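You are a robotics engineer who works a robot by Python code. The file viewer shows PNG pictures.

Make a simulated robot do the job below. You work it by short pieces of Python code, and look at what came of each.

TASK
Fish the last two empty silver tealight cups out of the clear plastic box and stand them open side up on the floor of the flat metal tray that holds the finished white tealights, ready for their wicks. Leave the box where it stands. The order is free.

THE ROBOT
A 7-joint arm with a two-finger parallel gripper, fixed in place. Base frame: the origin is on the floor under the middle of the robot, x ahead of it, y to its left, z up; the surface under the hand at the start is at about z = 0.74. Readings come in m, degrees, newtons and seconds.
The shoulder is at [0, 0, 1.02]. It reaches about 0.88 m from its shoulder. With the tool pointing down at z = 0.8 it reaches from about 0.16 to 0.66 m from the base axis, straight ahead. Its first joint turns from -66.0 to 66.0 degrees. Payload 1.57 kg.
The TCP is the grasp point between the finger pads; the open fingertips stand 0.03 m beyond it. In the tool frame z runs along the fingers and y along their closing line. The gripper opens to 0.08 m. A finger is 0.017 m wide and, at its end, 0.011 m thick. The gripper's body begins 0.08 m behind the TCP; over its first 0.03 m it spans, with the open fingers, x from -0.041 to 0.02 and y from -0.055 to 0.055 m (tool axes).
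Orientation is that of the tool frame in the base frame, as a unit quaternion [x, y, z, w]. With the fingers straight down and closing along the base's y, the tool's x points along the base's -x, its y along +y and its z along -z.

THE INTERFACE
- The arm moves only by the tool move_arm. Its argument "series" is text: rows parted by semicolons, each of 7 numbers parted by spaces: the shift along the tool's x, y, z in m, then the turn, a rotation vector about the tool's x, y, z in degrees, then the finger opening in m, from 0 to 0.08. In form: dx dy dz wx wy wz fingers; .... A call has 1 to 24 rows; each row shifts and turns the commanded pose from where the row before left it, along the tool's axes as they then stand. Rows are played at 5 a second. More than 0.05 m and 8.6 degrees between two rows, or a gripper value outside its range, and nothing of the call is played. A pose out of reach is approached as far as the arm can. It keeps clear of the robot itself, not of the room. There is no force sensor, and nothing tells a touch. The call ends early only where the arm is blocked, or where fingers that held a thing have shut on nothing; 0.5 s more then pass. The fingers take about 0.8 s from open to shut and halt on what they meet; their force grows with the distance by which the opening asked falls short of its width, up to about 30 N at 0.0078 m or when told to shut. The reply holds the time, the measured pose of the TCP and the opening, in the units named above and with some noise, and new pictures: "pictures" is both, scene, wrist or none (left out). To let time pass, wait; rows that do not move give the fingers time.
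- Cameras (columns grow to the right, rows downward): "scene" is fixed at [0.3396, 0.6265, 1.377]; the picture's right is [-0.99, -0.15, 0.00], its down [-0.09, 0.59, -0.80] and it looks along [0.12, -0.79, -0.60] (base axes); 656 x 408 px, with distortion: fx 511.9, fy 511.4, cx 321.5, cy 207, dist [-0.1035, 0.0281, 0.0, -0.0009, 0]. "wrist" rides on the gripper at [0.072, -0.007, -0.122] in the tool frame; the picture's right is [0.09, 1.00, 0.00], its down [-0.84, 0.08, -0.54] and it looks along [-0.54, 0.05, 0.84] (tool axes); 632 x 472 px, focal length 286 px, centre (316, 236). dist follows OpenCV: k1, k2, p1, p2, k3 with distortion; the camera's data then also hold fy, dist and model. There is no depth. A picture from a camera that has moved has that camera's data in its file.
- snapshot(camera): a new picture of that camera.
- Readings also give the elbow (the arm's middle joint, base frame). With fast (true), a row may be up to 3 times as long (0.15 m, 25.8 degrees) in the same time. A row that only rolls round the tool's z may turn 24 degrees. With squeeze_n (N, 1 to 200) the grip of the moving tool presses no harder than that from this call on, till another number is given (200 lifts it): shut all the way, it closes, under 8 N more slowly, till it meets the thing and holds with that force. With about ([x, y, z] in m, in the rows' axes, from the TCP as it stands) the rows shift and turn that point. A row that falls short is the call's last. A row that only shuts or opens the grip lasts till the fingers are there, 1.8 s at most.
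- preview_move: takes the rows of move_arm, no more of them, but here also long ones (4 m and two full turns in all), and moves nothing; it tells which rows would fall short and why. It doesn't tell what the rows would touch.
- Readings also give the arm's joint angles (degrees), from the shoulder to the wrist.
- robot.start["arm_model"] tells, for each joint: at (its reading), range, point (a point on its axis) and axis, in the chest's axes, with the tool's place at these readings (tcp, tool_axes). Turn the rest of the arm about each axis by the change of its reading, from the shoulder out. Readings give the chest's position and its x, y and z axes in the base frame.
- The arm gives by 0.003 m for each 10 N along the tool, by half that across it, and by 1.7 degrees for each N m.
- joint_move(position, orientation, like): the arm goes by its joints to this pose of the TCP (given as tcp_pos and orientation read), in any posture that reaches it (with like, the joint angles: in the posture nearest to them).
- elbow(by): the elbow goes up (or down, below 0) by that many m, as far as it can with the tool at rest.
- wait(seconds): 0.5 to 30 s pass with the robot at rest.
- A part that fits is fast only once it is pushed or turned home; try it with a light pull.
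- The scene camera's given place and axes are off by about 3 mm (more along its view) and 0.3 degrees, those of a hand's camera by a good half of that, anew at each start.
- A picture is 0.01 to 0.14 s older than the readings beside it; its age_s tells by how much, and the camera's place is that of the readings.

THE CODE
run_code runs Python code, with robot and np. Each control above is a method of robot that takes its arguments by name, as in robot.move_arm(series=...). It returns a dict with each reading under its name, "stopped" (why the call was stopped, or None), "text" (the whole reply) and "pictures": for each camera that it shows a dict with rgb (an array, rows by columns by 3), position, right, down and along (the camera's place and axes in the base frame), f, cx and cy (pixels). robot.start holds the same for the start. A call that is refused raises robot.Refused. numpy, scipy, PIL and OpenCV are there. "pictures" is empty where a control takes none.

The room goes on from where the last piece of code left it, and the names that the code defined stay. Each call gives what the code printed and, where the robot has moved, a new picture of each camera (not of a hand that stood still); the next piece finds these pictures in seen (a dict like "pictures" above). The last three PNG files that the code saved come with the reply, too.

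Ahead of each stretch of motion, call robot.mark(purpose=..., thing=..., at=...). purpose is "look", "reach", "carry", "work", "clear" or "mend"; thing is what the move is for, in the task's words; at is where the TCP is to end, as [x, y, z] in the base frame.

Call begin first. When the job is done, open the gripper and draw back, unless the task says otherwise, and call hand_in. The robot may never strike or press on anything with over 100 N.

Request:
begin()

```text
The code runs in /workdir/runs/start0.
time: 0.0
tcp_pos: [0.4564, -0.0607, 1.0583]
orientation: [0.001, 1.0, 0.0, 0.0]
finger_gap: 0.0799
joint angles: [7.5, 19.8, 8.3, 80.1, 0.0, 71.8, -7.5]
elbow: [0.1715, -0.0216, 1.3421]
chest position: [-0.0007, 0.0002, 1.02]
chest axes: [[1.0, 0.0, 0.0], [0.0, 1.0, 0.0], [0.0, 0.0, 1.0]]
at 0 s; pictures: scene, wrist
```

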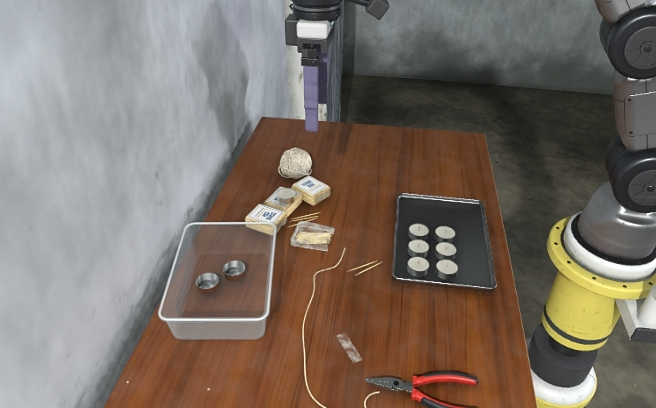

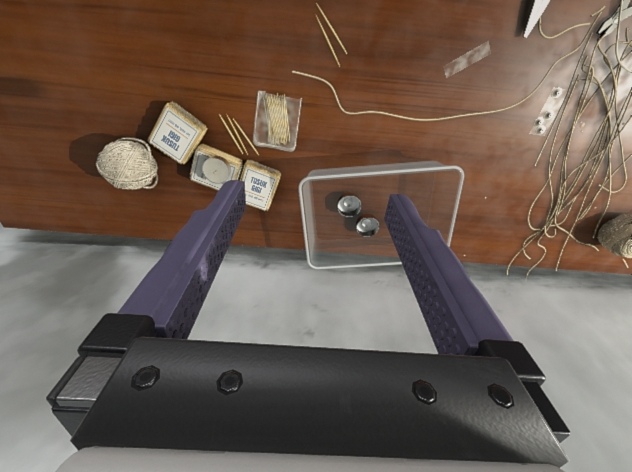

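```python
from PIL import Image
import cv2
S=robot.start
print({k:v for k,v in S.items() if k not in('pictures',)})
for k,p in S['pictures'].items():
    print(k,{a:b for a,b in p.items() if a!='rgb'})
def crop(p,box,s,name):
    im=Image.fromarray(p['rgb']).crop(box); im=im.resize((im.width*s,im.height*s),Image.BICUBIC); im.save(name)
sc=S['pictures']['scene']; wr=S['pictures']['wrist']
crop(sc,(150,200,300,350),6,'a.png')
crop(sc,(380,180,510,300),7,'b.png')
crop(wr,(290,150,475,280),6,'c.png')
```

```text
{'stopped': None, 'text': 'time: 0.0\ntcp_pos: [0.4564, -0.0607, 1.0583]\norientation: [0.001, 1.0, 0.0, 0.0]\nfinger_gap: 0.0799\njoint angles: [7.5, 19.8, 8.3, 80.1, 0.0, 71.8, -7.5]\nelbow: [0.1715, -0.0216, 1.3421]\nchest position: [-0.0007, 0.0002, 1.02]\nchest axes: [[1.0, 0.0, 0.0], [0.0, 1.0, 0.0], [0.0, 0.0, 1.0]]', 'time': 0.0, 'tcp_pos': [0.4564, -0.0607, 1.0583], 'orientation': [0.001, 1.0, 0.0, 0.0], 'finger_gap': 0.0799, 'joint angles': [7.5, 19.8, 8.3, 80.1, 0.0, 71.8, -7.5], 'elbow': [0.1715, -0.0216, 1.3421], 'chest position': [-0.0007, 0.0002, 1.02], 'chest axes': [[1.0, 0.0, 0.0], [0.0, 1.0, 0.0], [0.0, 0.0, 1.0]], 'arm_model': {'at': [7.48, 19.8, 8.29, 80.12, -0.01, 71.77, -7.47], 'range': [[-64.0, 64.0], [-84.0, 118.0], [-26.0, 95.0], [2.0, 147.0], [-164.0, 164.0], [-115.0, 115.0], [-172.0, 172.0]], 'point': [[0.0, 0.0, -0.118], [0.0, 0.0, 0.0], [0.0621, -0.0082, 0.1739], [0.1734, -0.0228, 0.3234], [0.2698, -0.0354, 0.3216], [0.4558, -0.0599, 0.2599], [0.4558, -0.0599, 0.1939]], 'axis': [[0.0, 0.0, -1.0], [0.1302, 0.9915, 0.0], [0.1302, 0.9915, 0.0], [0.1302, 0.9915, 0.0], [0.9418, -0.1237, -0.3125], [0.1302, 0.9915, -0.0001], [0.0004, -0.0001, -1.0]], 'slides': [False, False, False, False, False, False, False], 'tcp': [0.4559, -0.0599, 0.0389],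 'tool_axes': [[-1.0, 0.0002, -0.0004], [0.0002, 1.0, -0.0001], [0.0004, -0.0001, -1.0]]}}
scene {'position': array([0.3396, 0.6265, 1.377 ]), 'right': array([-0.988 , -0.1545,  0.    ]), 'down': array([-0.093 ,  0.5948, -0.7985]), 'along': array([ 0.1233, -0.7889, -0.602 ]), 'f': 511.9, 'cx': 321.5, 'cy': 207.0, 'fy': 511.4, 'dist': array([-0.1035,  0.0281,  0.    , -0.0009,  0.    ]), 'model': 'radial', 'age_s': 0.097}
wrist {'position': array([ 0.3837, -0.0663,  1.1808]), 'right': array([-9.220e-02,  9.958e-01, -1.000e-04]), 'down': array([0.8366, 0.0775, 0.5423]), 'along': array([ 0.54  ,  0.0499, -0.8402]), 'f': 286.5, 'cx': 316.0, 'cy': 236.0, 'age_s': 0.1}
at 0 s; pictures: a.png, b.png, c.png
```

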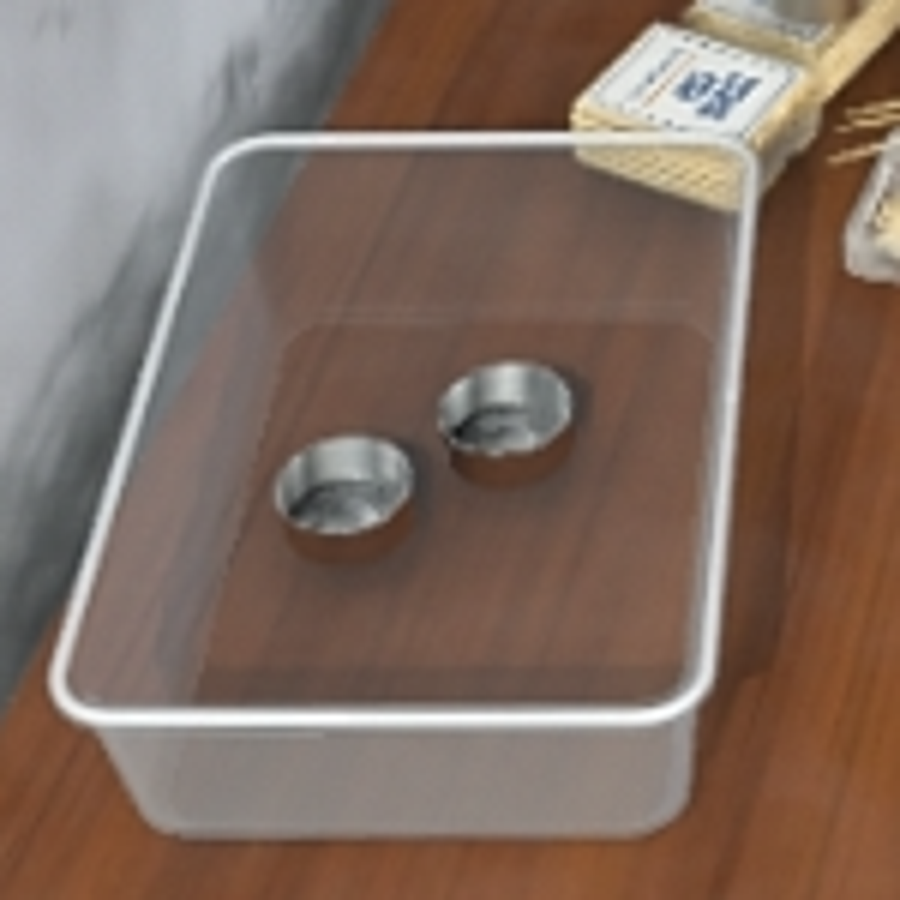

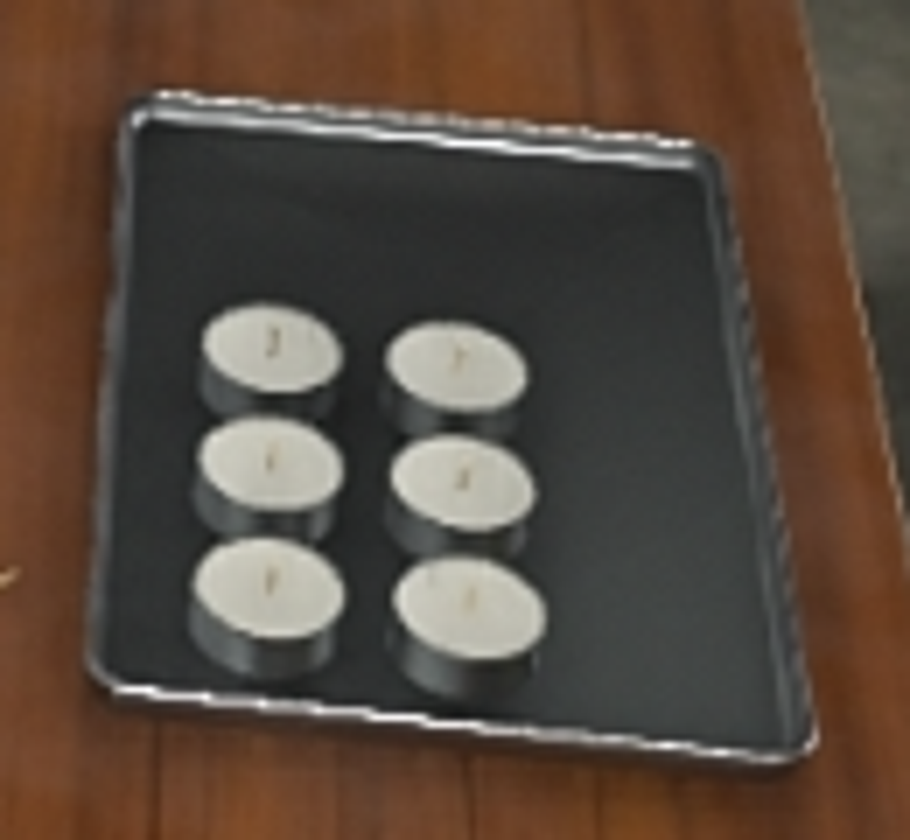

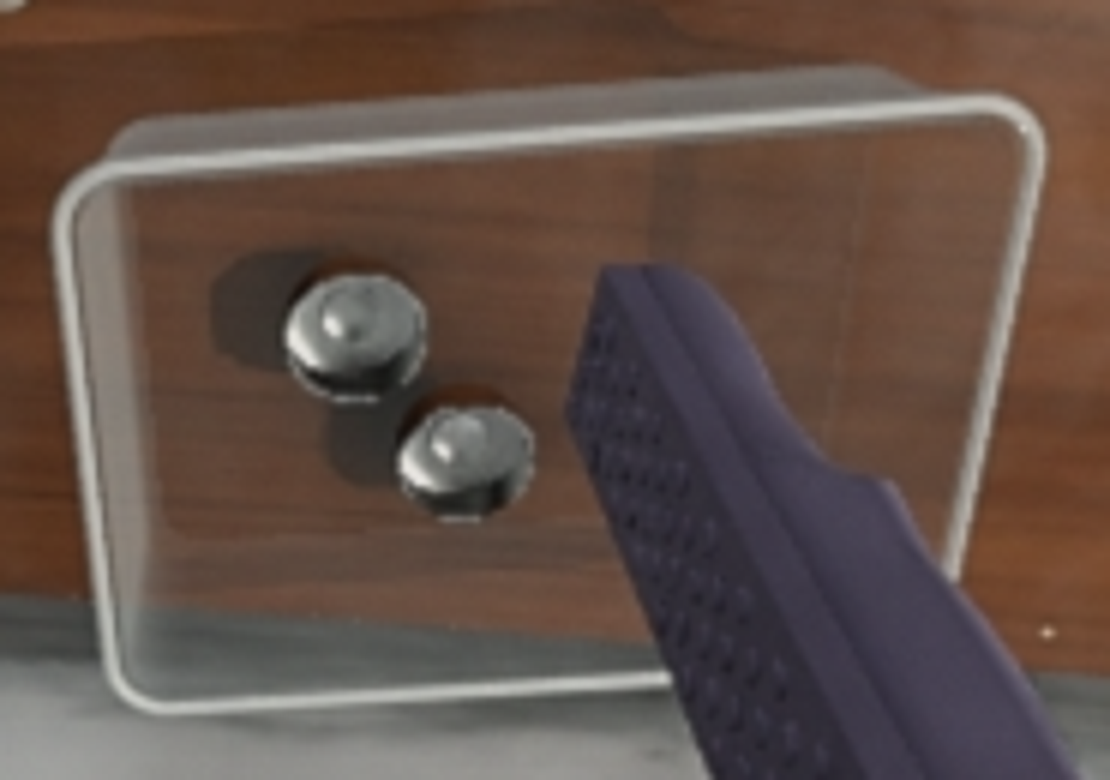

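```python
def ray(p,u,v):
    fy=p.get('fy',p['f'])
    if 'dist' in p:
        K=np.array([[p['f'],0,p['cx']],[0,fy,p['cy']],[0,0,1]])
        x,y=cv2.undistortPoints(np.array([[[u,v]]],float),K,np.array(p['dist']))[0,0]
    else: x,y=(u-p['cx'])/p['f'],(v-p['cy'])/fy
    d=x*np.array(p['right'])+y*np.array(p['down'])+np.array(p['along'])
    return np.array(p['position']),d/np.linalg.norm(d)
def onz(p,u,v,z):
    o,d=ray(p,u,v); return o+d*(z-o[2])/d[2]
def proj(p,X):
    X=np.atleast_2d(X)-np.array(p['position'])
    c=np.stack([X@p['right'],X@p['down'],X@p['along']],1)
    K=np.array([[p['f'],0,p['cx']],[0,p.get('fy',p['f']),p['cy']],[0,0,1]])
    return cv2.projectPoints(c,np.zeros(3),np.zeros(3),K,np.array(p.get('dist',np.zeros(5)),float))[0][:,0]
def tri(*obs):
    A=np.zeros((3,3));b=np.zeros(3);R=[ray(*o) for o in obs]
    for o,d in R:
        M=np.eye(3)-np.outer(d,d);A+=M;b+=M@o
    X=np.linalg.solve(A,b)
    return X.round(4),[round(float(np.linalg.norm(np.cross(X-o,d))),4) for o,d in R]
a=lambda x,y:(sc,150+x/6-.5,200+y/6-.5)
b=lambda x,y:(sc,380+x/7-.5,180+y/7-.5)
c=lambda x,y:(wr,290+x/6-.5,150+y/6-.5)
print('cupA',tri(a(506,409),c(356,337)))
print('cupB',tri(a(345,485),c(466,462)))
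print('rim corners',tri(a(741,152),c(78,185)),tri(a(226,150),c(125,697)),tri(a(697,705),c(1025,115)))
print('toothpick',tri((sc,381.5,261.5),(wr,317,4)),tri((sc,344.5,248),(wr,292.5,71)))
print('white speck',tri((sc,208.5,389),(wr,0,0))[0], onz(*c(1047,632),.74))
for z in(.755,.76):
  print(z,[onz(*a(*q),z).round(4) for q in[(438,415),(574,403),(276,491),(415,479)]])
print('tray',[onz(*b(*q),.752).round(4) for q in[(130,95),(720,145),(820,760),(88,690)]])
print('lights',[onz(*b(*q),.758).round(4) for q in[(272,348),(456,367),(270,465),(463,484),(268,588),(470,608)]])
```

```text
cupA (array([0.5926, 0.0078, 0.7537]), [0.0008, 0.0008])
cupB (array([0.6292, 0.0456, 0.754 ]), [0.0009, 0.0009])
rim corners (array([ 0.5385, -0.0712,  0.7943]), [0.0011, 0.0011]) (array([ 0.6929, -0.0474,  0.7943]), [0.0005, 0.0005]) (array([0.4996, 0.1448, 0.7974]), [0.0017, 0.0017])
toothpick (array([ 0.3363, -0.0695,  0.7337]), [0.0007, 0.0007]) (array([ 0.4089, -0.096 ,  0.7338]), [0.0003, 0.0003])
white speck [0.3229 0.6765 1.7821] [0.68357325 0.24564688 0.74      ]
0.755 [array([0.6102, 0.0152, 0.755 ]), array([0.5723, 0.0039, 0.755 ]), array([0.6465, 0.0526, 0.755 ]), array([0.6088, 0.0415, 0.755 ])]
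0.76 [array([0.608 , 0.0201, 0.76  ]), array([0.5705, 0.0089, 0.76  ]), array([0.644 , 0.0572, 0.76  ]), array([0.6066, 0.0462, 0.76  ])]
tray [array([ 0.3155, -0.2658,  0.752 ]), array([ 0.1394, -0.2677,  0.752 ]), array([ 0.1385, -0.0125,  0.752 ]), array([ 0.3164, -0.0106,  0.752 ])]
lights [array([ 0.273 , -0.1436,  0.758 ]), array([ 0.2232, -0.1431,  0.758 ]), array([ 0.2732, -0.0948,  0.758 ]), array([ 0.223 , -0.0949,  0.758 ]), array([ 0.2734, -0.0475,  0.758 ]), array([ 0.2229, -0.0477,  0.758 ])]
at 0 s; pictures: none, as the robot has not moved
```

```python
from scipy.spatial.transform import Rotation as Rot, Slerp
R0=Rot.from_quat([0,1,0,0])
def ori(yaw,tilt=0): # yaw about base z; tilt>0 points the fingers outward (+x)
    return Rot.from_euler('z',yaw,degrees=True)*Rot.from_euler('y',-tilt,degrees=True)*R0
cur=dict(p=np.array([0.4559,-0.0599,1.0589]),R=R0,g=0.08)
def rows_of(poses,st=None):
    st=st or cur; p,R=st['p'],st['R']; out=[]
    for q,Q,g in poses:
        d=R.inv().apply(q-p); w=(R.inv()*Q).as_rotvec(degrees=True)
        out.append(' '.join(f'{v:.5f}' for v in [*d,*w,g])); p,R=q,Q
    return '; '.join(out)
def prev(poses): return robot.preview_move(series=rows_of(poses))['text']
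P=lambda *v:np.array(v,float)
print(prev([(P(.5926,.0078,.85),ori(20),.06),(P(.5926,.0078,.768),ori(20),.06),(P(.5926,.0078,.87),ori(20),.06),(P(.223,-.22,.85),ori(0),.06),(P(.223,-.22,.768),ori(0),.06)]))
print(prev([(P(.6292,.0456,.85),ori(20),.06),(P(.6292,.0456,.765),ori(20),.06),(P(.6292,.0456,.87),ori(20),.06),(P(.273,-.22,.85),ori(0),.06),(P(.273,-.22,.768),ori(0),.06)]))
def avg(cam,n=8):
    ps=[robot.snapshot(camera=cam) for _ in range(n)]
    pp=[r['pictures'][cam] for r in ps]
    p=dict(pp[-1]); p['rgb']=np.mean([q['rgb'] for q in pp],0).round().astype(np.uint8)
    for k in('position','right','down','along'): p[k]=np.mean([q[k] for q in pp],0)
    return p,ps
sc0,ps=avg('scene'); wr0,ps=avg('wrist')
print(ps[0]['text']); print(wr0['position'])
crop(sc0,(185,250,255,300),14,'a.png'); crop(sc0,(0,0,656,408),2,'b.png'); crop(wr0,(0,0,632,472),2,'c.png')
```

```text
every row is in reach
every row is in reach
taken
[ 0.3837 -0.0663  1.1808]
at 0 s; pictures: scene, wrist, a.png, b.png, c.png
```

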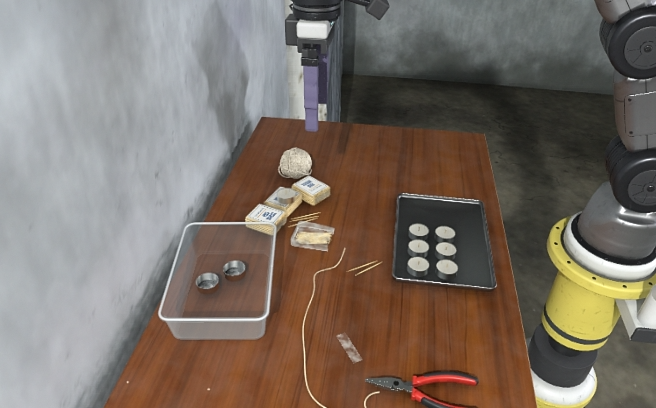

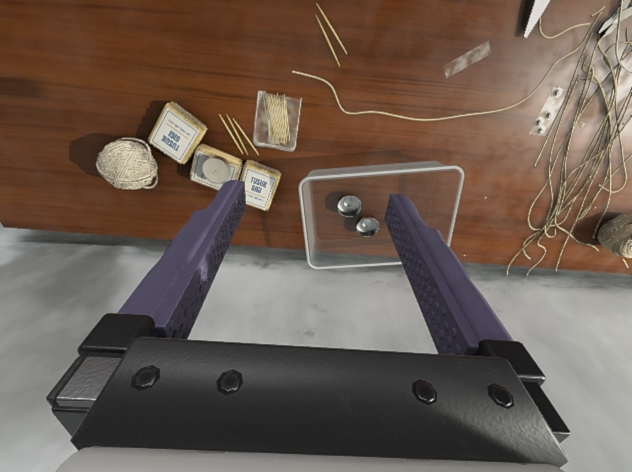

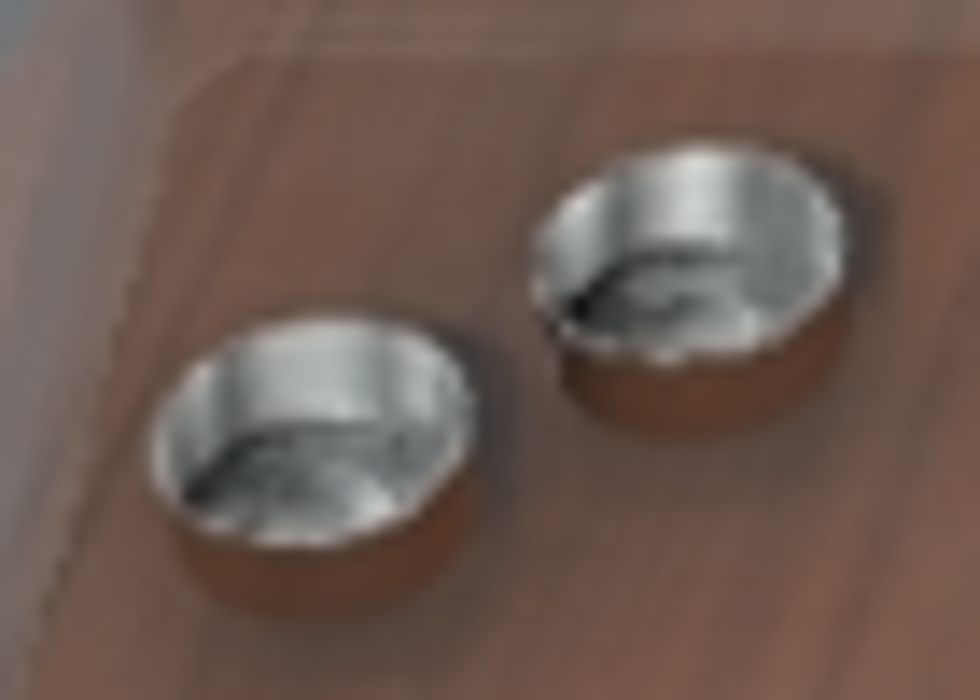

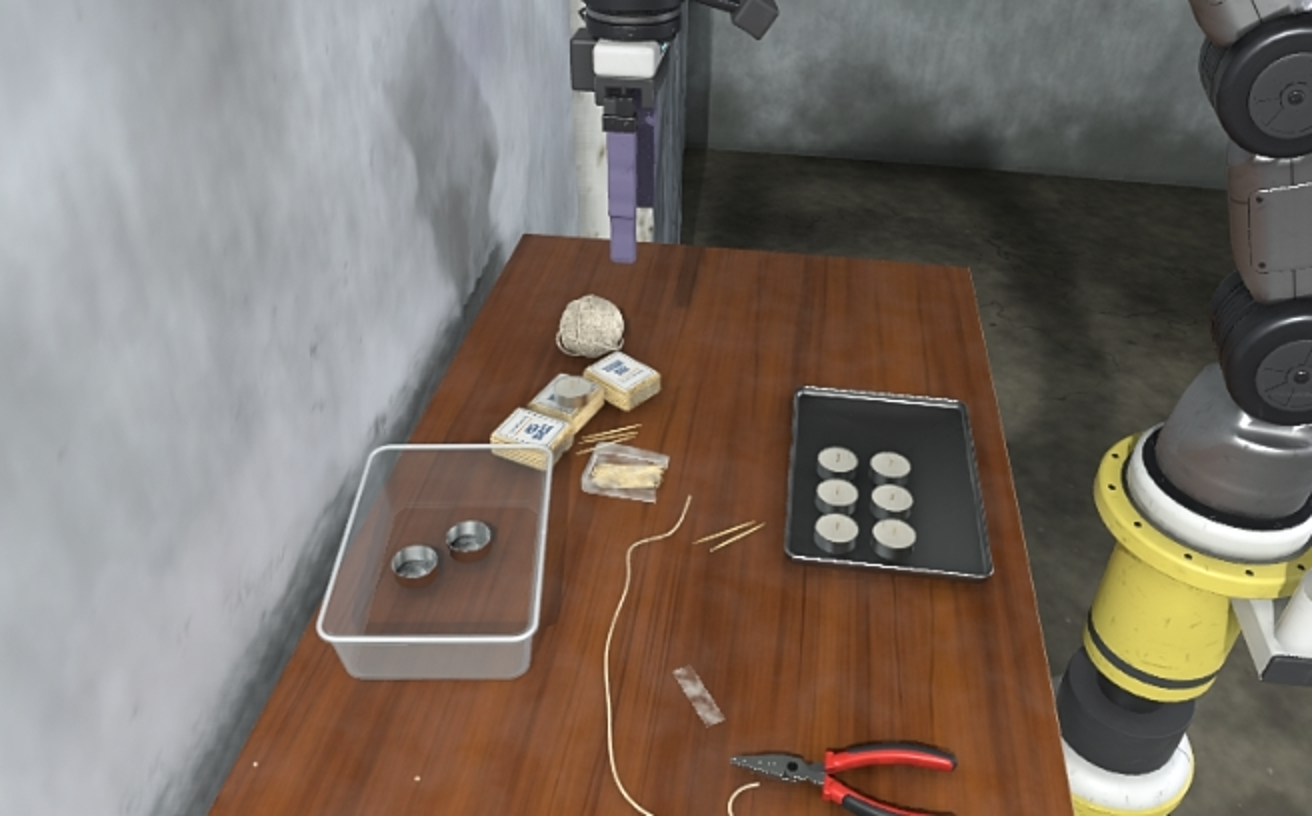

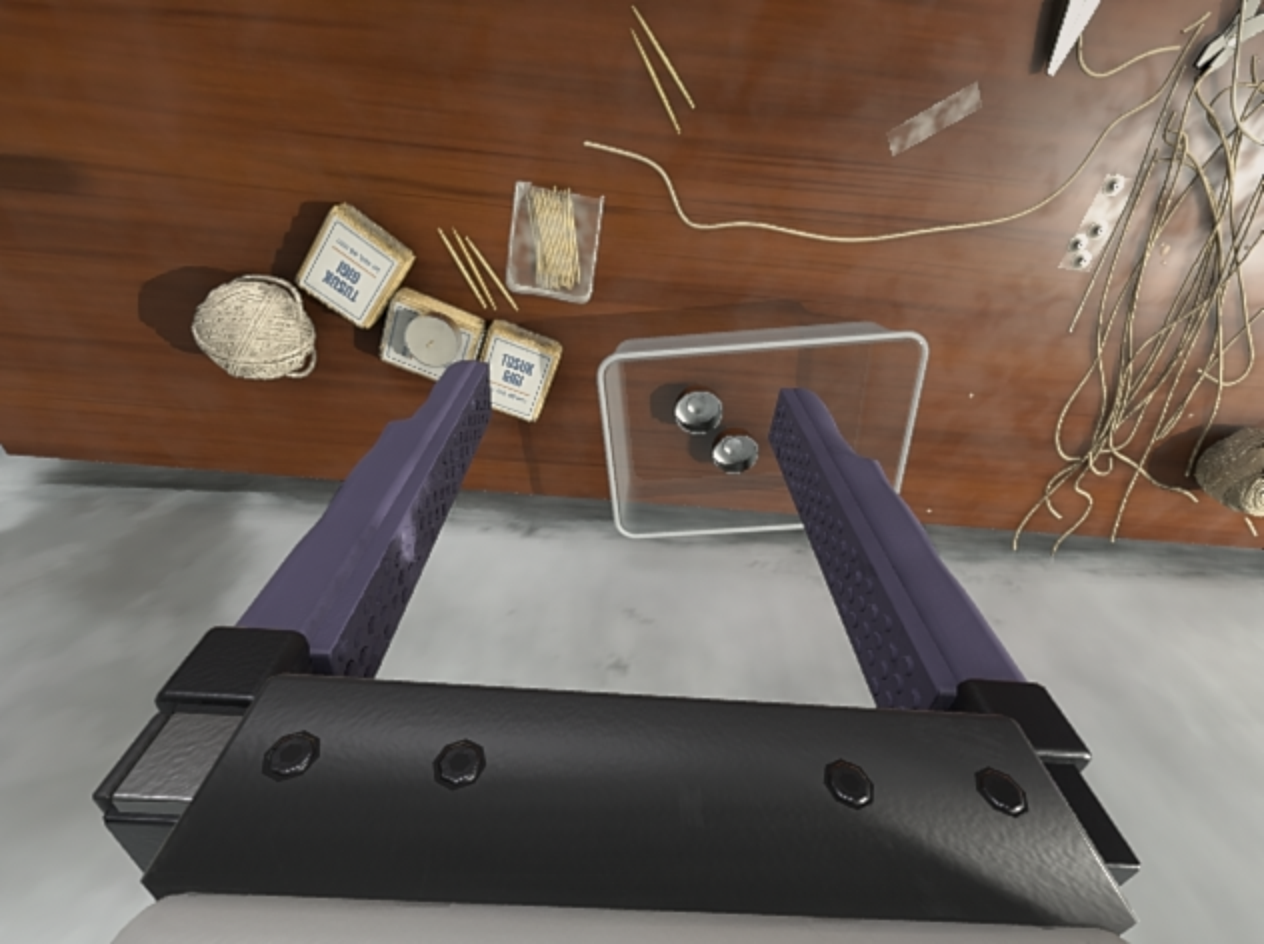

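```python
print('table edge',onz(sc0,262,117,.735),onz(sc0,105,406,.735),onz(wr0,250,246,.735))
def line(p0,Q0,g0,p1,Q1,g1,n):
    sl=Slerp([0,1],Rot.concatenate([Q0,Q1])); out=[]
    for i in range(1,n+1):
        t=i/n; s=t*t*(3-2*t)
        out.append((p0+(p1-p0)*s,sl(min(s,1)),g0+(g1-g0)*min(1,t*1.5)))
    return out
def go(poses,**k):
    r=robot.move_arm(series=rows_of(poses),**k)
    cur.update(p=poses[-1][0],R=poses[-1][1],g=poses[-1][2])
    print(r['text']); print('stopped',r['stopped'],'cmd',cur['p'].round(4),cur['R'].as_quat().round(4)); return r
tgt=P(.5926,.0078,.835)
robot.mark(purpose='reach',thing='first empty silver tealight cup',at=[.5926,.0078,.771])
r=go(line(cur['p'],cur['R'],.08,tgt,ori(20),.058,10),pictures='both')
wr1,_=avg('wrist',4); sc1,_=avg('scene',4)
crop(wr1,(200,80,440,280),5,'a.png'); crop(sc1,(150,150,300,350),5,'b.png')
```

```text
table edge [ 0.69488915 -0.59382924  0.735     ] [0.69942033 0.29106516 0.735     ] [ 0.70421001 -0.16226939  0.735     ]
time: 2.4
tcp_pos: [0.595, 0.0077, 0.837]
orientation: [-0.172, 0.985, -0.002, 0.0]
finger_gap: 0.0569
joint angles: [-0.7, 54.5, 10.4, 55.6, -0.1, 59.6, -19.1]
elbow: [0.3294, 0.0051, 1.18]
joints allow a turn about the tool's z of: [190.0, -150.0]
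chest position: [-0.0007, 0.0002, 1.02]
chest axes: [[1.0, 0.0, 0.0], [0.0, 1.0, 0.0], [0.0, 0.0, 1.0]]
stopped None cmd [0.5926 0.0078 0.835 ] [-0.1736  0.9848  0.      0.    ]
at 2 s; pictures: scene, wrist, a.png, b.png
```

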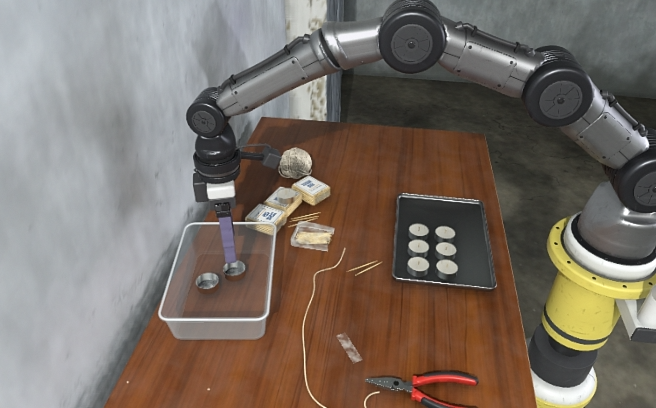

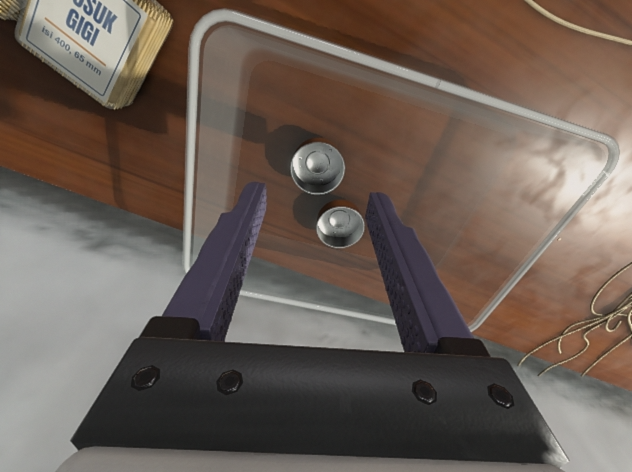

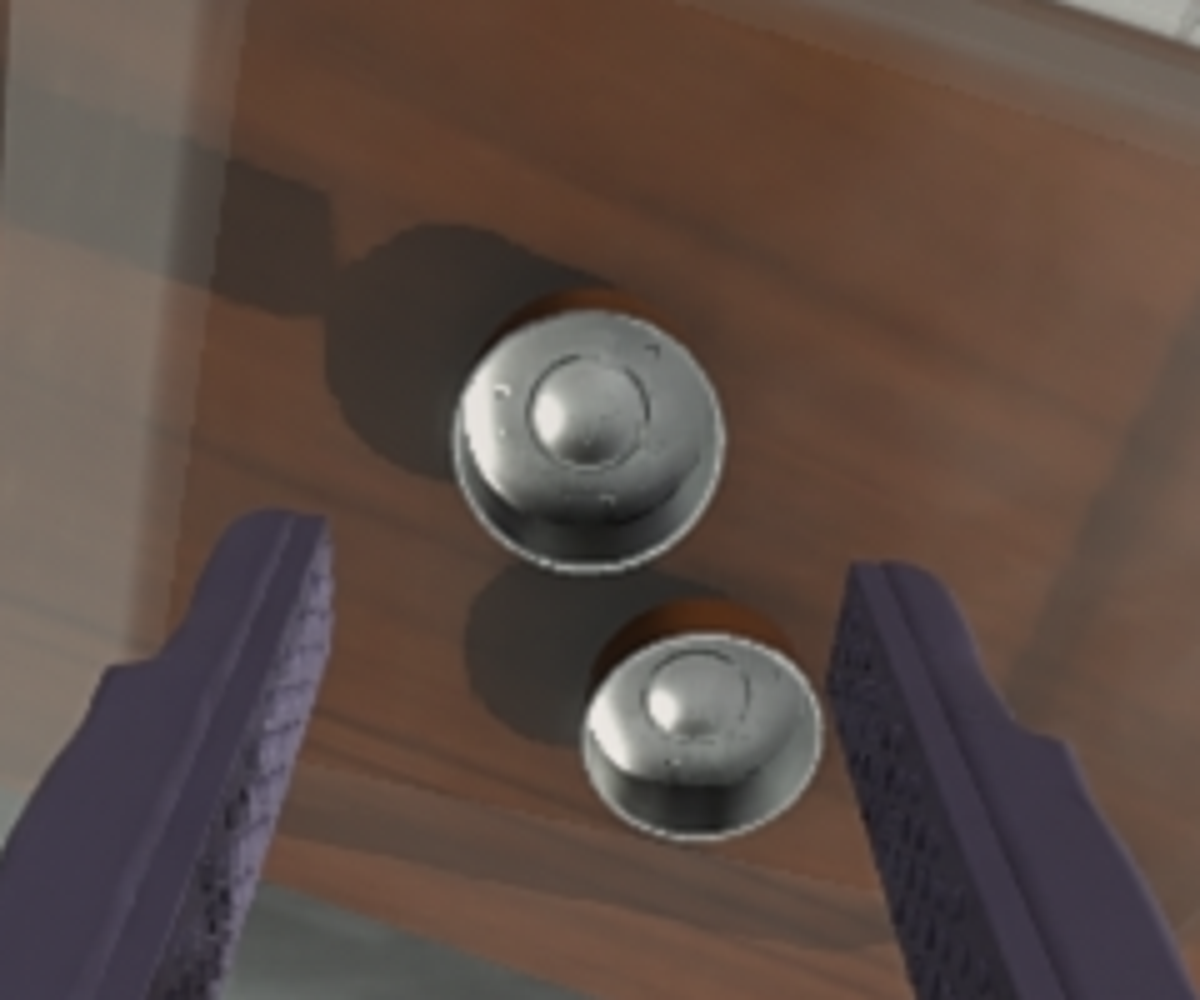

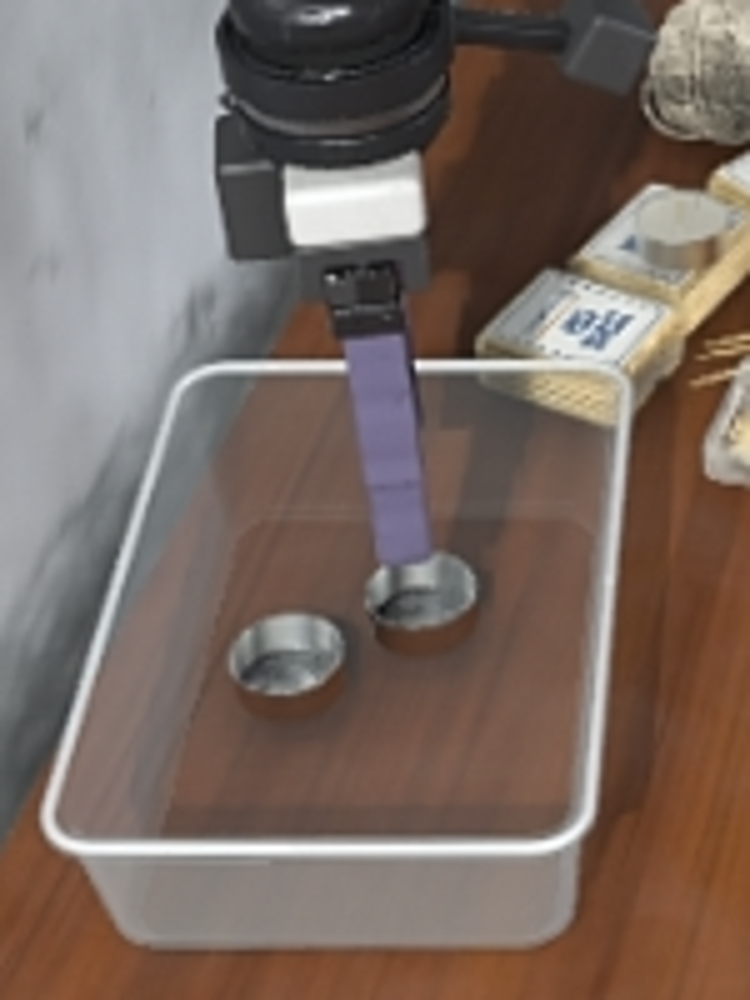

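```python
from scipy.optimize import least_squares
print(wr1['position'],wr1['along'],r['pictures']['wrist']['position'],seen['wrist']['position'])
d=lambda x,y:(wr1,200+x/5-.5,80+y/5-.5)
e=lambda x,y:(sc0,185+x/14-.5,250+y/14-.5)
def circ(pts):
    pts=np.array(pts)[:,:2]
    s=least_squares(lambda v:np.linalg.norm(pts-v[:2],axis=1)-v[2],[*pts.mean(0),.02]); return s.x.round(4),np.abs(s.fun).max().round(4)
A=[(455,440),(724,438),(590,310),(588,573),(495,348),(490,530),(690,525),(685,347)]
B=[(585,735),(822,732),(705,635),(700,839),(620,812),(790,805),(620,665),(790,664)]
for z in(.748,.751,.754,.757):
    print(z,circ([onz(*d(*q),z) for q in A]),circ([onz(*d(*q),z) for q in B]),'| wr0',onz(*c(356,337),z).round(4),onz(*c(466,462),z).round(4),'| sc',onz(*e(688,250),z).round(4),onz(*e(314,430),z).round(4))
Rm=Rot.from_quat(r['orientation']); tp=np.array(r['tcp_pos']); g=r['finger_gap']
for sx in(1,-1):
  for sy in(-1,1):
    X=tp+Rm.apply([sx*.0085,sy*g/2,.03]); print(sx,sy,((proj(wr1,X)[0]+.5-[200,80])*5).round(), ((proj(sc1,tp+Rm.apply([sx*.0085,sy*(g/2+.011),.03]))[0]+.5-[150,150])*5).round())
print('bottom centre',tri(d(589,412),c(353,318)),tri(d(696,697),c(460,442)))
```

```text
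[ 0.5301 -0.0233  0.9594] [ 0.4879  0.2286 -0.8425] [ 0.5301 -0.0233  0.9594] [ 0.5301 -0.0233  0.9594]
0.748 (array([0.5972, 0.0092, 0.0205]), np.float64(0.0003)) (array([0.6361, 0.0493, 0.0205]), np.float64(0.0003)) | wr0 [0.5963 0.0088 0.748 ] [0.6337 0.0473 0.748 ] | sc [0.5947 0.0019 0.748 ] [0.6312 0.0403 0.748 ]
0.751 (array([0.5963, 0.0088, 0.0202]), np.float64(0.0003)) (array([0.6346, 0.0482, 0.0202]), np.float64(0.0003)) | wr0 [0.5948 0.0083 0.751 ] [0.632  0.0465 0.751 ] | sc [0.5935 0.0049 0.751 ] [0.6298 0.0431 0.751 ]
0.754 (array([0.5953, 0.0083, 0.0199]), np.float64(0.0003)) (array([0.6331, 0.0472, 0.0199]), np.float64(0.0003)) | wr0 [0.5933 0.0078 0.754 ] [0.6303 0.0457 0.754 ] | sc [0.5923 0.0078 0.754 ] [0.6285 0.0459 0.754 ]
0.757 (array([0.5944, 0.0078, 0.0197]), np.float64(0.0003)) (array([0.6316, 0.0462, 0.0196]), np.float64(0.0003)) | wr0 [0.5918 0.0073 0.757 ] [0.6285 0.0449 0.757 ] | sc [0.591  0.0108 0.757 ] [0.6271 0.0487 0.757 ]
1 -1 [341. 508.] [416. 398.]
1 1 [840. 551.] [429. 550.]
-1 -1 [341. 643.] [367. 404.]
-1 1 [814. 681.] [377. 556.]
bottom centre (array([0.595 , 0.0084, 0.7386]), [0.0002, 0.0002]) (array([0.6342, 0.0476, 0.736 ]), [0.0004, 0.0004])
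at 2 s; pictures: none, as the robot has not moved
```

```python
robot.mark(purpose='reach',thing='first empty silver tealight cup',at=[.594,.008,.772])
r=go(line(cur['p'],cur['R'],.058,P(.5922,.008,.7705),ori(20),.058,5),pictures='both')
wr2,_=avg('wrist',4); sc2,_=avg('scene',4)
crop(wr2,(200,100,440,300),5,'a.png'); crop(sc2,(185,230,275,310),11,'b.png')
```

```text
time: 3.7
tcp_pos: [0.5942, 0.0087, 0.7741]
orientation: [-0.172, 0.985, -0.001, 0.0]
finger_gap: 0.0569
joint angles: [-0.8, 59.1, 12.9, 54.6, 0.0, 53.4, -19.1]
elbow: [0.3414, 0.0037, 1.1467]
joints allow a turn about the tool's z of: [190.0, -150.0]
chest position: [-0.0008, 0.0002, 1.02]
chest axes: [[1.0, 0.0, 0.0001], [0.0, 1.0, 0.0], [-0.0001, 0.0, 1.0]]
stopped None cmd [0.5922 0.008  0.7705] [-0.1736  0.9848  0.      0.    ]
at 4 s; pictures: scene, wrist, a.png, b.png
```

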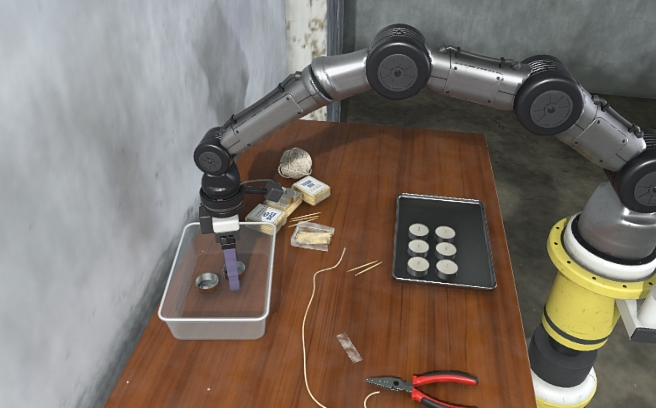

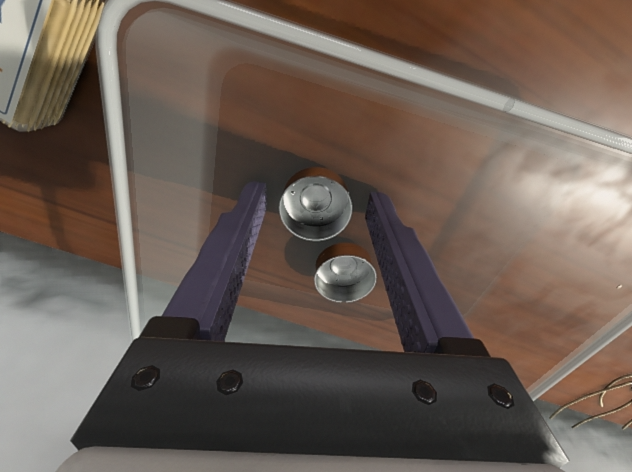

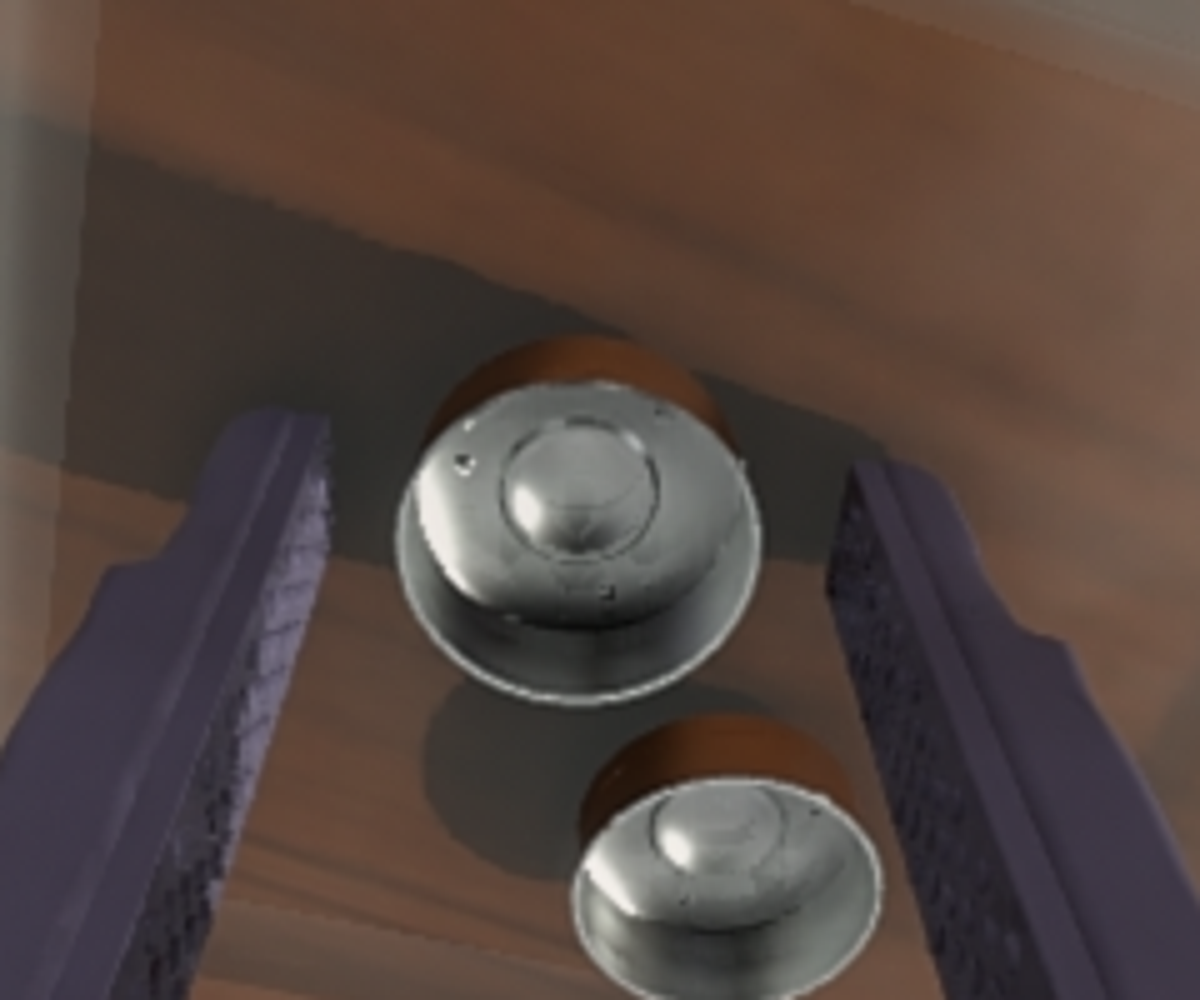

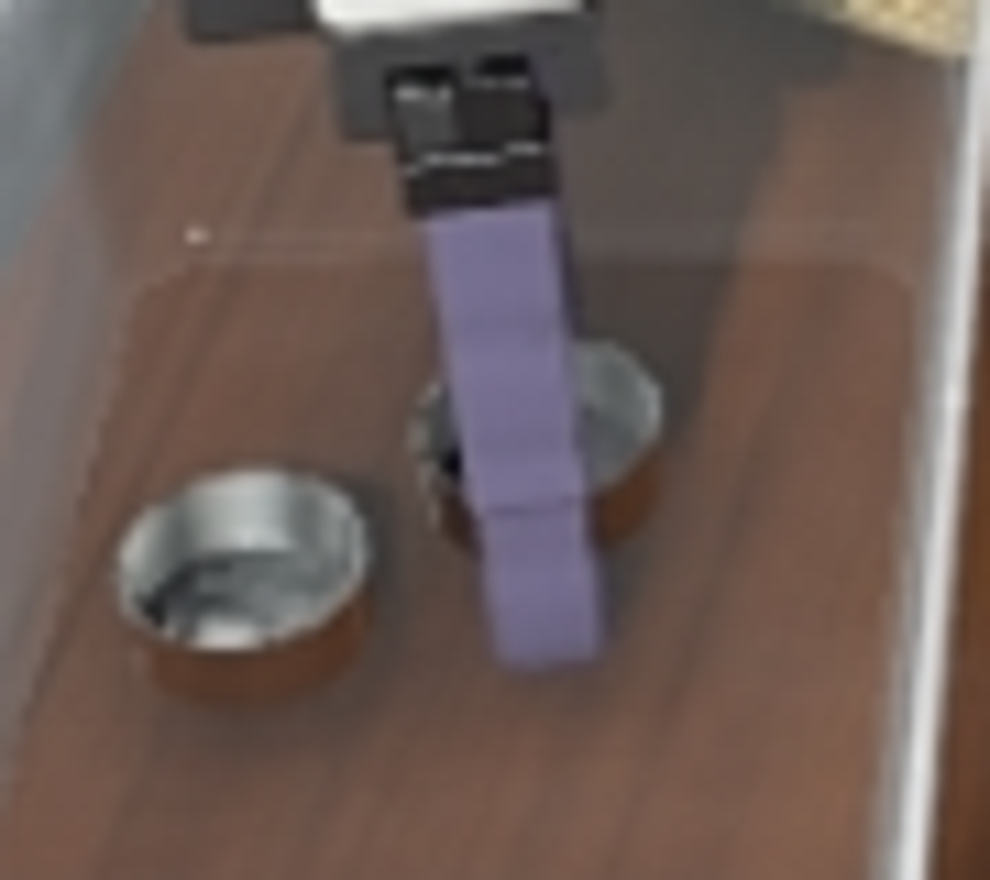

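```python
f=lambda x,y:(wr2,200+x/5-.5,100+y/5-.5)
A2=[(398,540),(760,540),(580,382),(578,703),(450,657),(710,655),(450,432),(710,432)]
B2=[(574,897),(881,885),(730,778),(620,815),(840,812)]
for z in(.748,.751,.754,.757,.76):
    print(z,circ([onz(*d(*q),z) for q in A])[0],circ([onz(*f(*q),z) for q in A2]),circ([onz(*d(*q),z) for q in B])[0],circ([onz(*f(*q),z) for q in B2]))
print(tri(d(589,412),f(580,490),c(353,318)),tri(d(696,697),f(718,825),c(460,442)))
for z in(.734,.737,.74,.743): print(z,onz(*f(580,490),z).round(4),circ([onz(*f(*q),z) for q in[(585,335),(470,380),(700,390),(575,628)]]))
```

```text
0.748 [0.5972 0.0092 0.0205] (array([0.5989, 0.0097, 0.0209]), np.float64(0.0002)) [0.6361 0.0493 0.0205] (array([0.6383, 0.0503, 0.0208]), np.float64(0.0001))
0.751 [0.5963 0.0088 0.0202] (array([0.5974, 0.009 , 0.0204]), np.float64(0.0002)) [0.6346 0.0482 0.0202] (array([0.6361, 0.0488, 0.0204]), np.float64(0.0001))
0.754 [0.5953 0.0083 0.0199] (array([0.596 , 0.0083, 0.02  ]), np.float64(0.0002)) [0.6331 0.0472 0.0199] (array([0.6338, 0.0473, 0.0199]), np.float64(0.0001))
0.757 [0.5944 0.0078 0.0197] (array([0.5946, 0.0077, 0.0196]), np.float64(0.0002)) [0.6316 0.0462 0.0196] (array([0.6316, 0.0458, 0.0195]), np.float64(0.0001))
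0.76 [0.5934 0.0074 0.0194] (array([0.5931, 0.007 , 0.0192]), np.float64(0.0002)) [0.6301 0.0452 0.0193] (array([0.6293, 0.0443, 0.0191]), np.float64(0.0001))
(array([0.5951, 0.0083, 0.7388]), [0.0002, 0.0004, 0.0004]) (array([0.6321, 0.0464, 0.7403]), [0.0003, 0.0002, 0.0005])
0.734 [0.5974 0.009  0.734 ] (array([0.5976, 0.0091, 0.0196]), np.float64(0.0003))
0.737 [0.5961 0.0085 0.737 ] (array([0.5963, 0.0085, 0.0192]), np.float64(0.0003))
0.74 [0.5949 0.0079 0.74  ] (array([0.595 , 0.0079, 0.0188]), np.float64(0.0003))
0.743 [0.5936 0.0073 0.743 ] (array([0.5937, 0.0073, 0.0185]), np.float64(0.0003))
at 4 s; pictures: none, as the robot has not moved
```

```python
r=go([(cur['p'],cur['R'],0.0)],squeeze_n=4,pictures='wrist')
crop(r['pictures']['wrist'],(200,100,440,300),4,'a.png')
```

```text
time: 5.7
tcp_pos: [0.595, 0.0083, 0.7756]
orientation: [-0.173, 0.985, 0.0, 0.003]
finger_gap: 0.0382
joint angles: [-0.8, 59.0, 13.0, 54.7, 0.1, 53.0, -19.2]
elbow: [0.3414, 0.0037, 1.1467]
joints allow a turn about the tool's z of: [190.0, -150.0]
chest position: [-0.0008, 0.0002, 1.02]
chest axes: [[1.0, 0.0, 0.0001], [0.0, 1.0, 0.0], [-0.0001, 0.0, 1.0]]
stopped None cmd [0.5922 0.008  0.7705] [-0.1736  0.9848  0.      0.    ]
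at 6 s; pictures: scene, wrist, a.png
```

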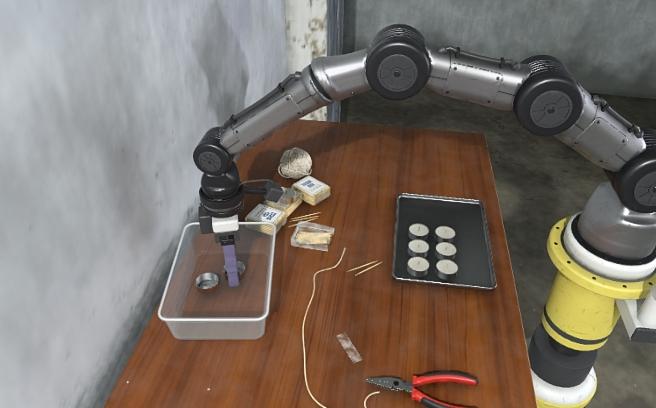

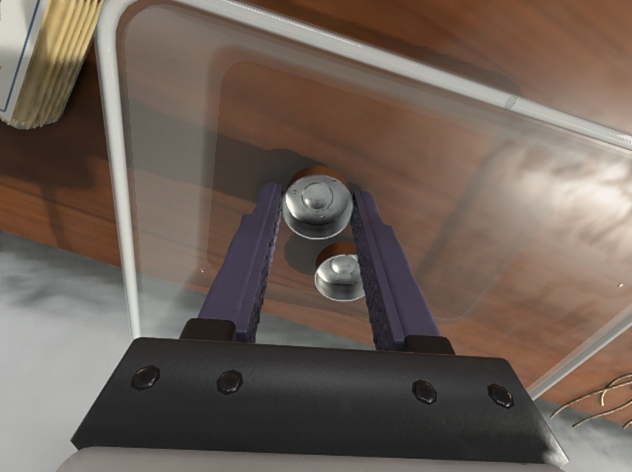

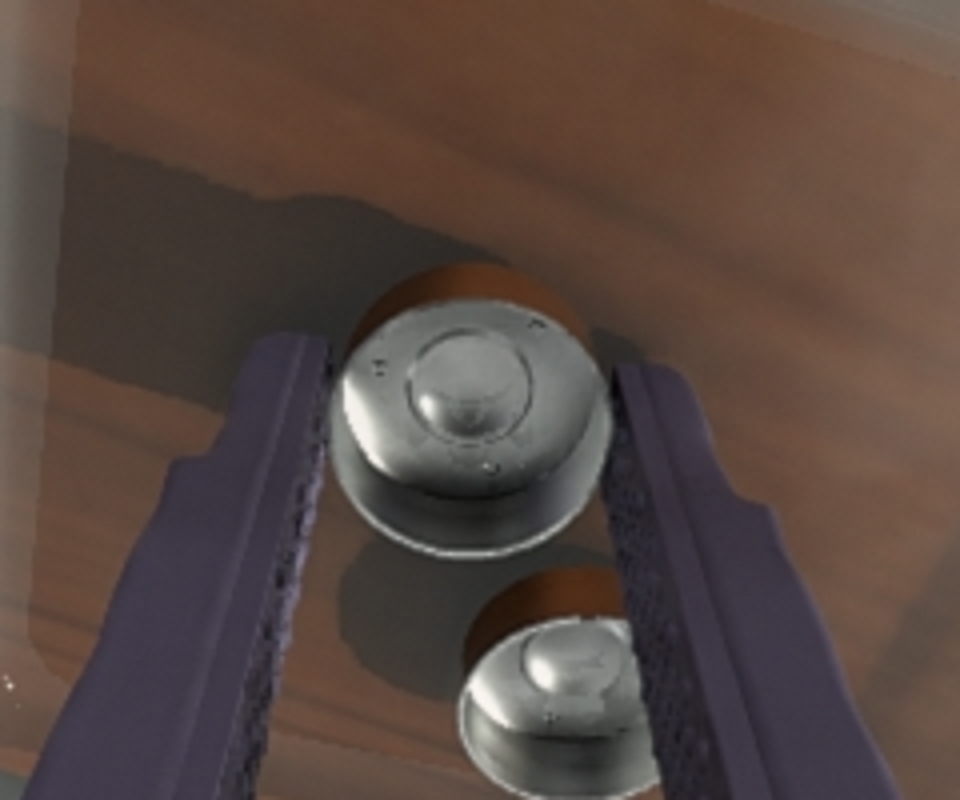

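```python
from scipy.interpolate import BSpline
def sync(r): cur.update(p=np.array(r['tcp_pos']),R=Rot.from_quat(r['orientation']))
def arc(ctrl,Q1,g0,g1,n,turn=(.15,.9),gr=(.15,.6)):
    C=np.array([cur['p'],*ctrl]);k=3 if len(C)>3 else 2
    kn=np.r_[[0]*k,np.linspace(0,1,len(C)-k+1),[1]*k]
    X=BSpline(kn,C,k)(np.linspace(0,1,600)); L=np.r_[0,np.cumsum(np.linalg.norm(np.diff(X,axis=0),axis=1))]
    tt=np.linspace(0,1,400); v=np.clip(np.minimum(tt,1-tt)/.22,0,1); S_=np.cumsum(v);S_/=S_[-1]
    sl=Slerp([0,1],Rot.concatenate([cur['R'],Q1])); out=[]
    for i in range(1,n+1):
        s=np.interp(i/n,tt,S_); p=np.array([np.interp(s*L[-1],L,X[:,j]) for j in range(3)])
        u=np.clip((s-turn[0])/(turn[1]-turn[0]),0,1); w=np.clip((s-gr[0])/(gr[1]-gr[0]),0,1)
        out.append((p,sl(min(1,u*u*(3-2*u))),g0+(g1-g0)*w))
    return out
sync(r); p0=cur['p']
path=arc([p0+[0,0,.07],p0+[0,0,.125],P(.41,-.10,.89),P(.222,-.215,.88),P(.222,-.215,.805)],ori(-15),0,0,18)
print(np.array([q[0] for q in path]).round(3)); t=prev(path); print(t)
if 'every row' in t:
    robot.mark(purpose='carry',thing='first empty silver tealight cup to the flat metal tray',at=[.222,-.215,.774])
    r=go(path,pictures='both')
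    wr3,_=avg('wrist',4); sc3,_=avg('scene',4)
    crop(wr3,(0,0,632,400),2,'a.png'); crop(sc3,(380,160,510,300),7,'b.png')
```

```text
[[ 0.595  0.008  0.781]
 [ 0.595  0.008  0.796]
 [ 0.594  0.008  0.822]
 [ 0.59   0.005  0.857]
 [ 0.566 -0.008  0.884]
 [ 0.532 -0.028  0.892]
 [ 0.498 -0.049  0.893]
 [ 0.463 -0.069  0.893]
 [ 0.429 -0.09   0.891]
 [ 0.395 -0.11   0.889]
 [ 0.36  -0.131  0.887]
 [ 0.326 -0.152  0.884]
 [ 0.292 -0.172  0.878]
 [ 0.26  -0.192  0.866]
 [ 0.235 -0.207  0.846]
 [ 0.224 -0.214  0.825]
 [ 0.222 -0.215  0.81 ]
 [ 0.222 -0.215  0.805]]
every row is in reach
time: 9.6
tcp_pos: [0.2196, -0.216, 0.8013]
orientation: [0.128, 0.992, -0.001, -0.001]
finger_gap: 0.0379
joint angles: [44.6, 11.6, 39.8, 112.3, -0.6, 16.4, -29.3]
elbow: [0.1415, -0.1394, 1.2969]
joints allow a turn about the tool's z of: [200.0, -140.0]
chest position: [-0.0007, 0.0002, 1.02]
chest axes: [[1.0, 0.0, 0.0], [0.0, 1.0, 0.0], [0.0, 0.0, 1.0]]
stopped None cmd [ 0.222 -0.215  0.805] [0.1305 0.9914 0.     0.    ]
at 10 s; pictures: scene, wrist, a.png, b.png
```

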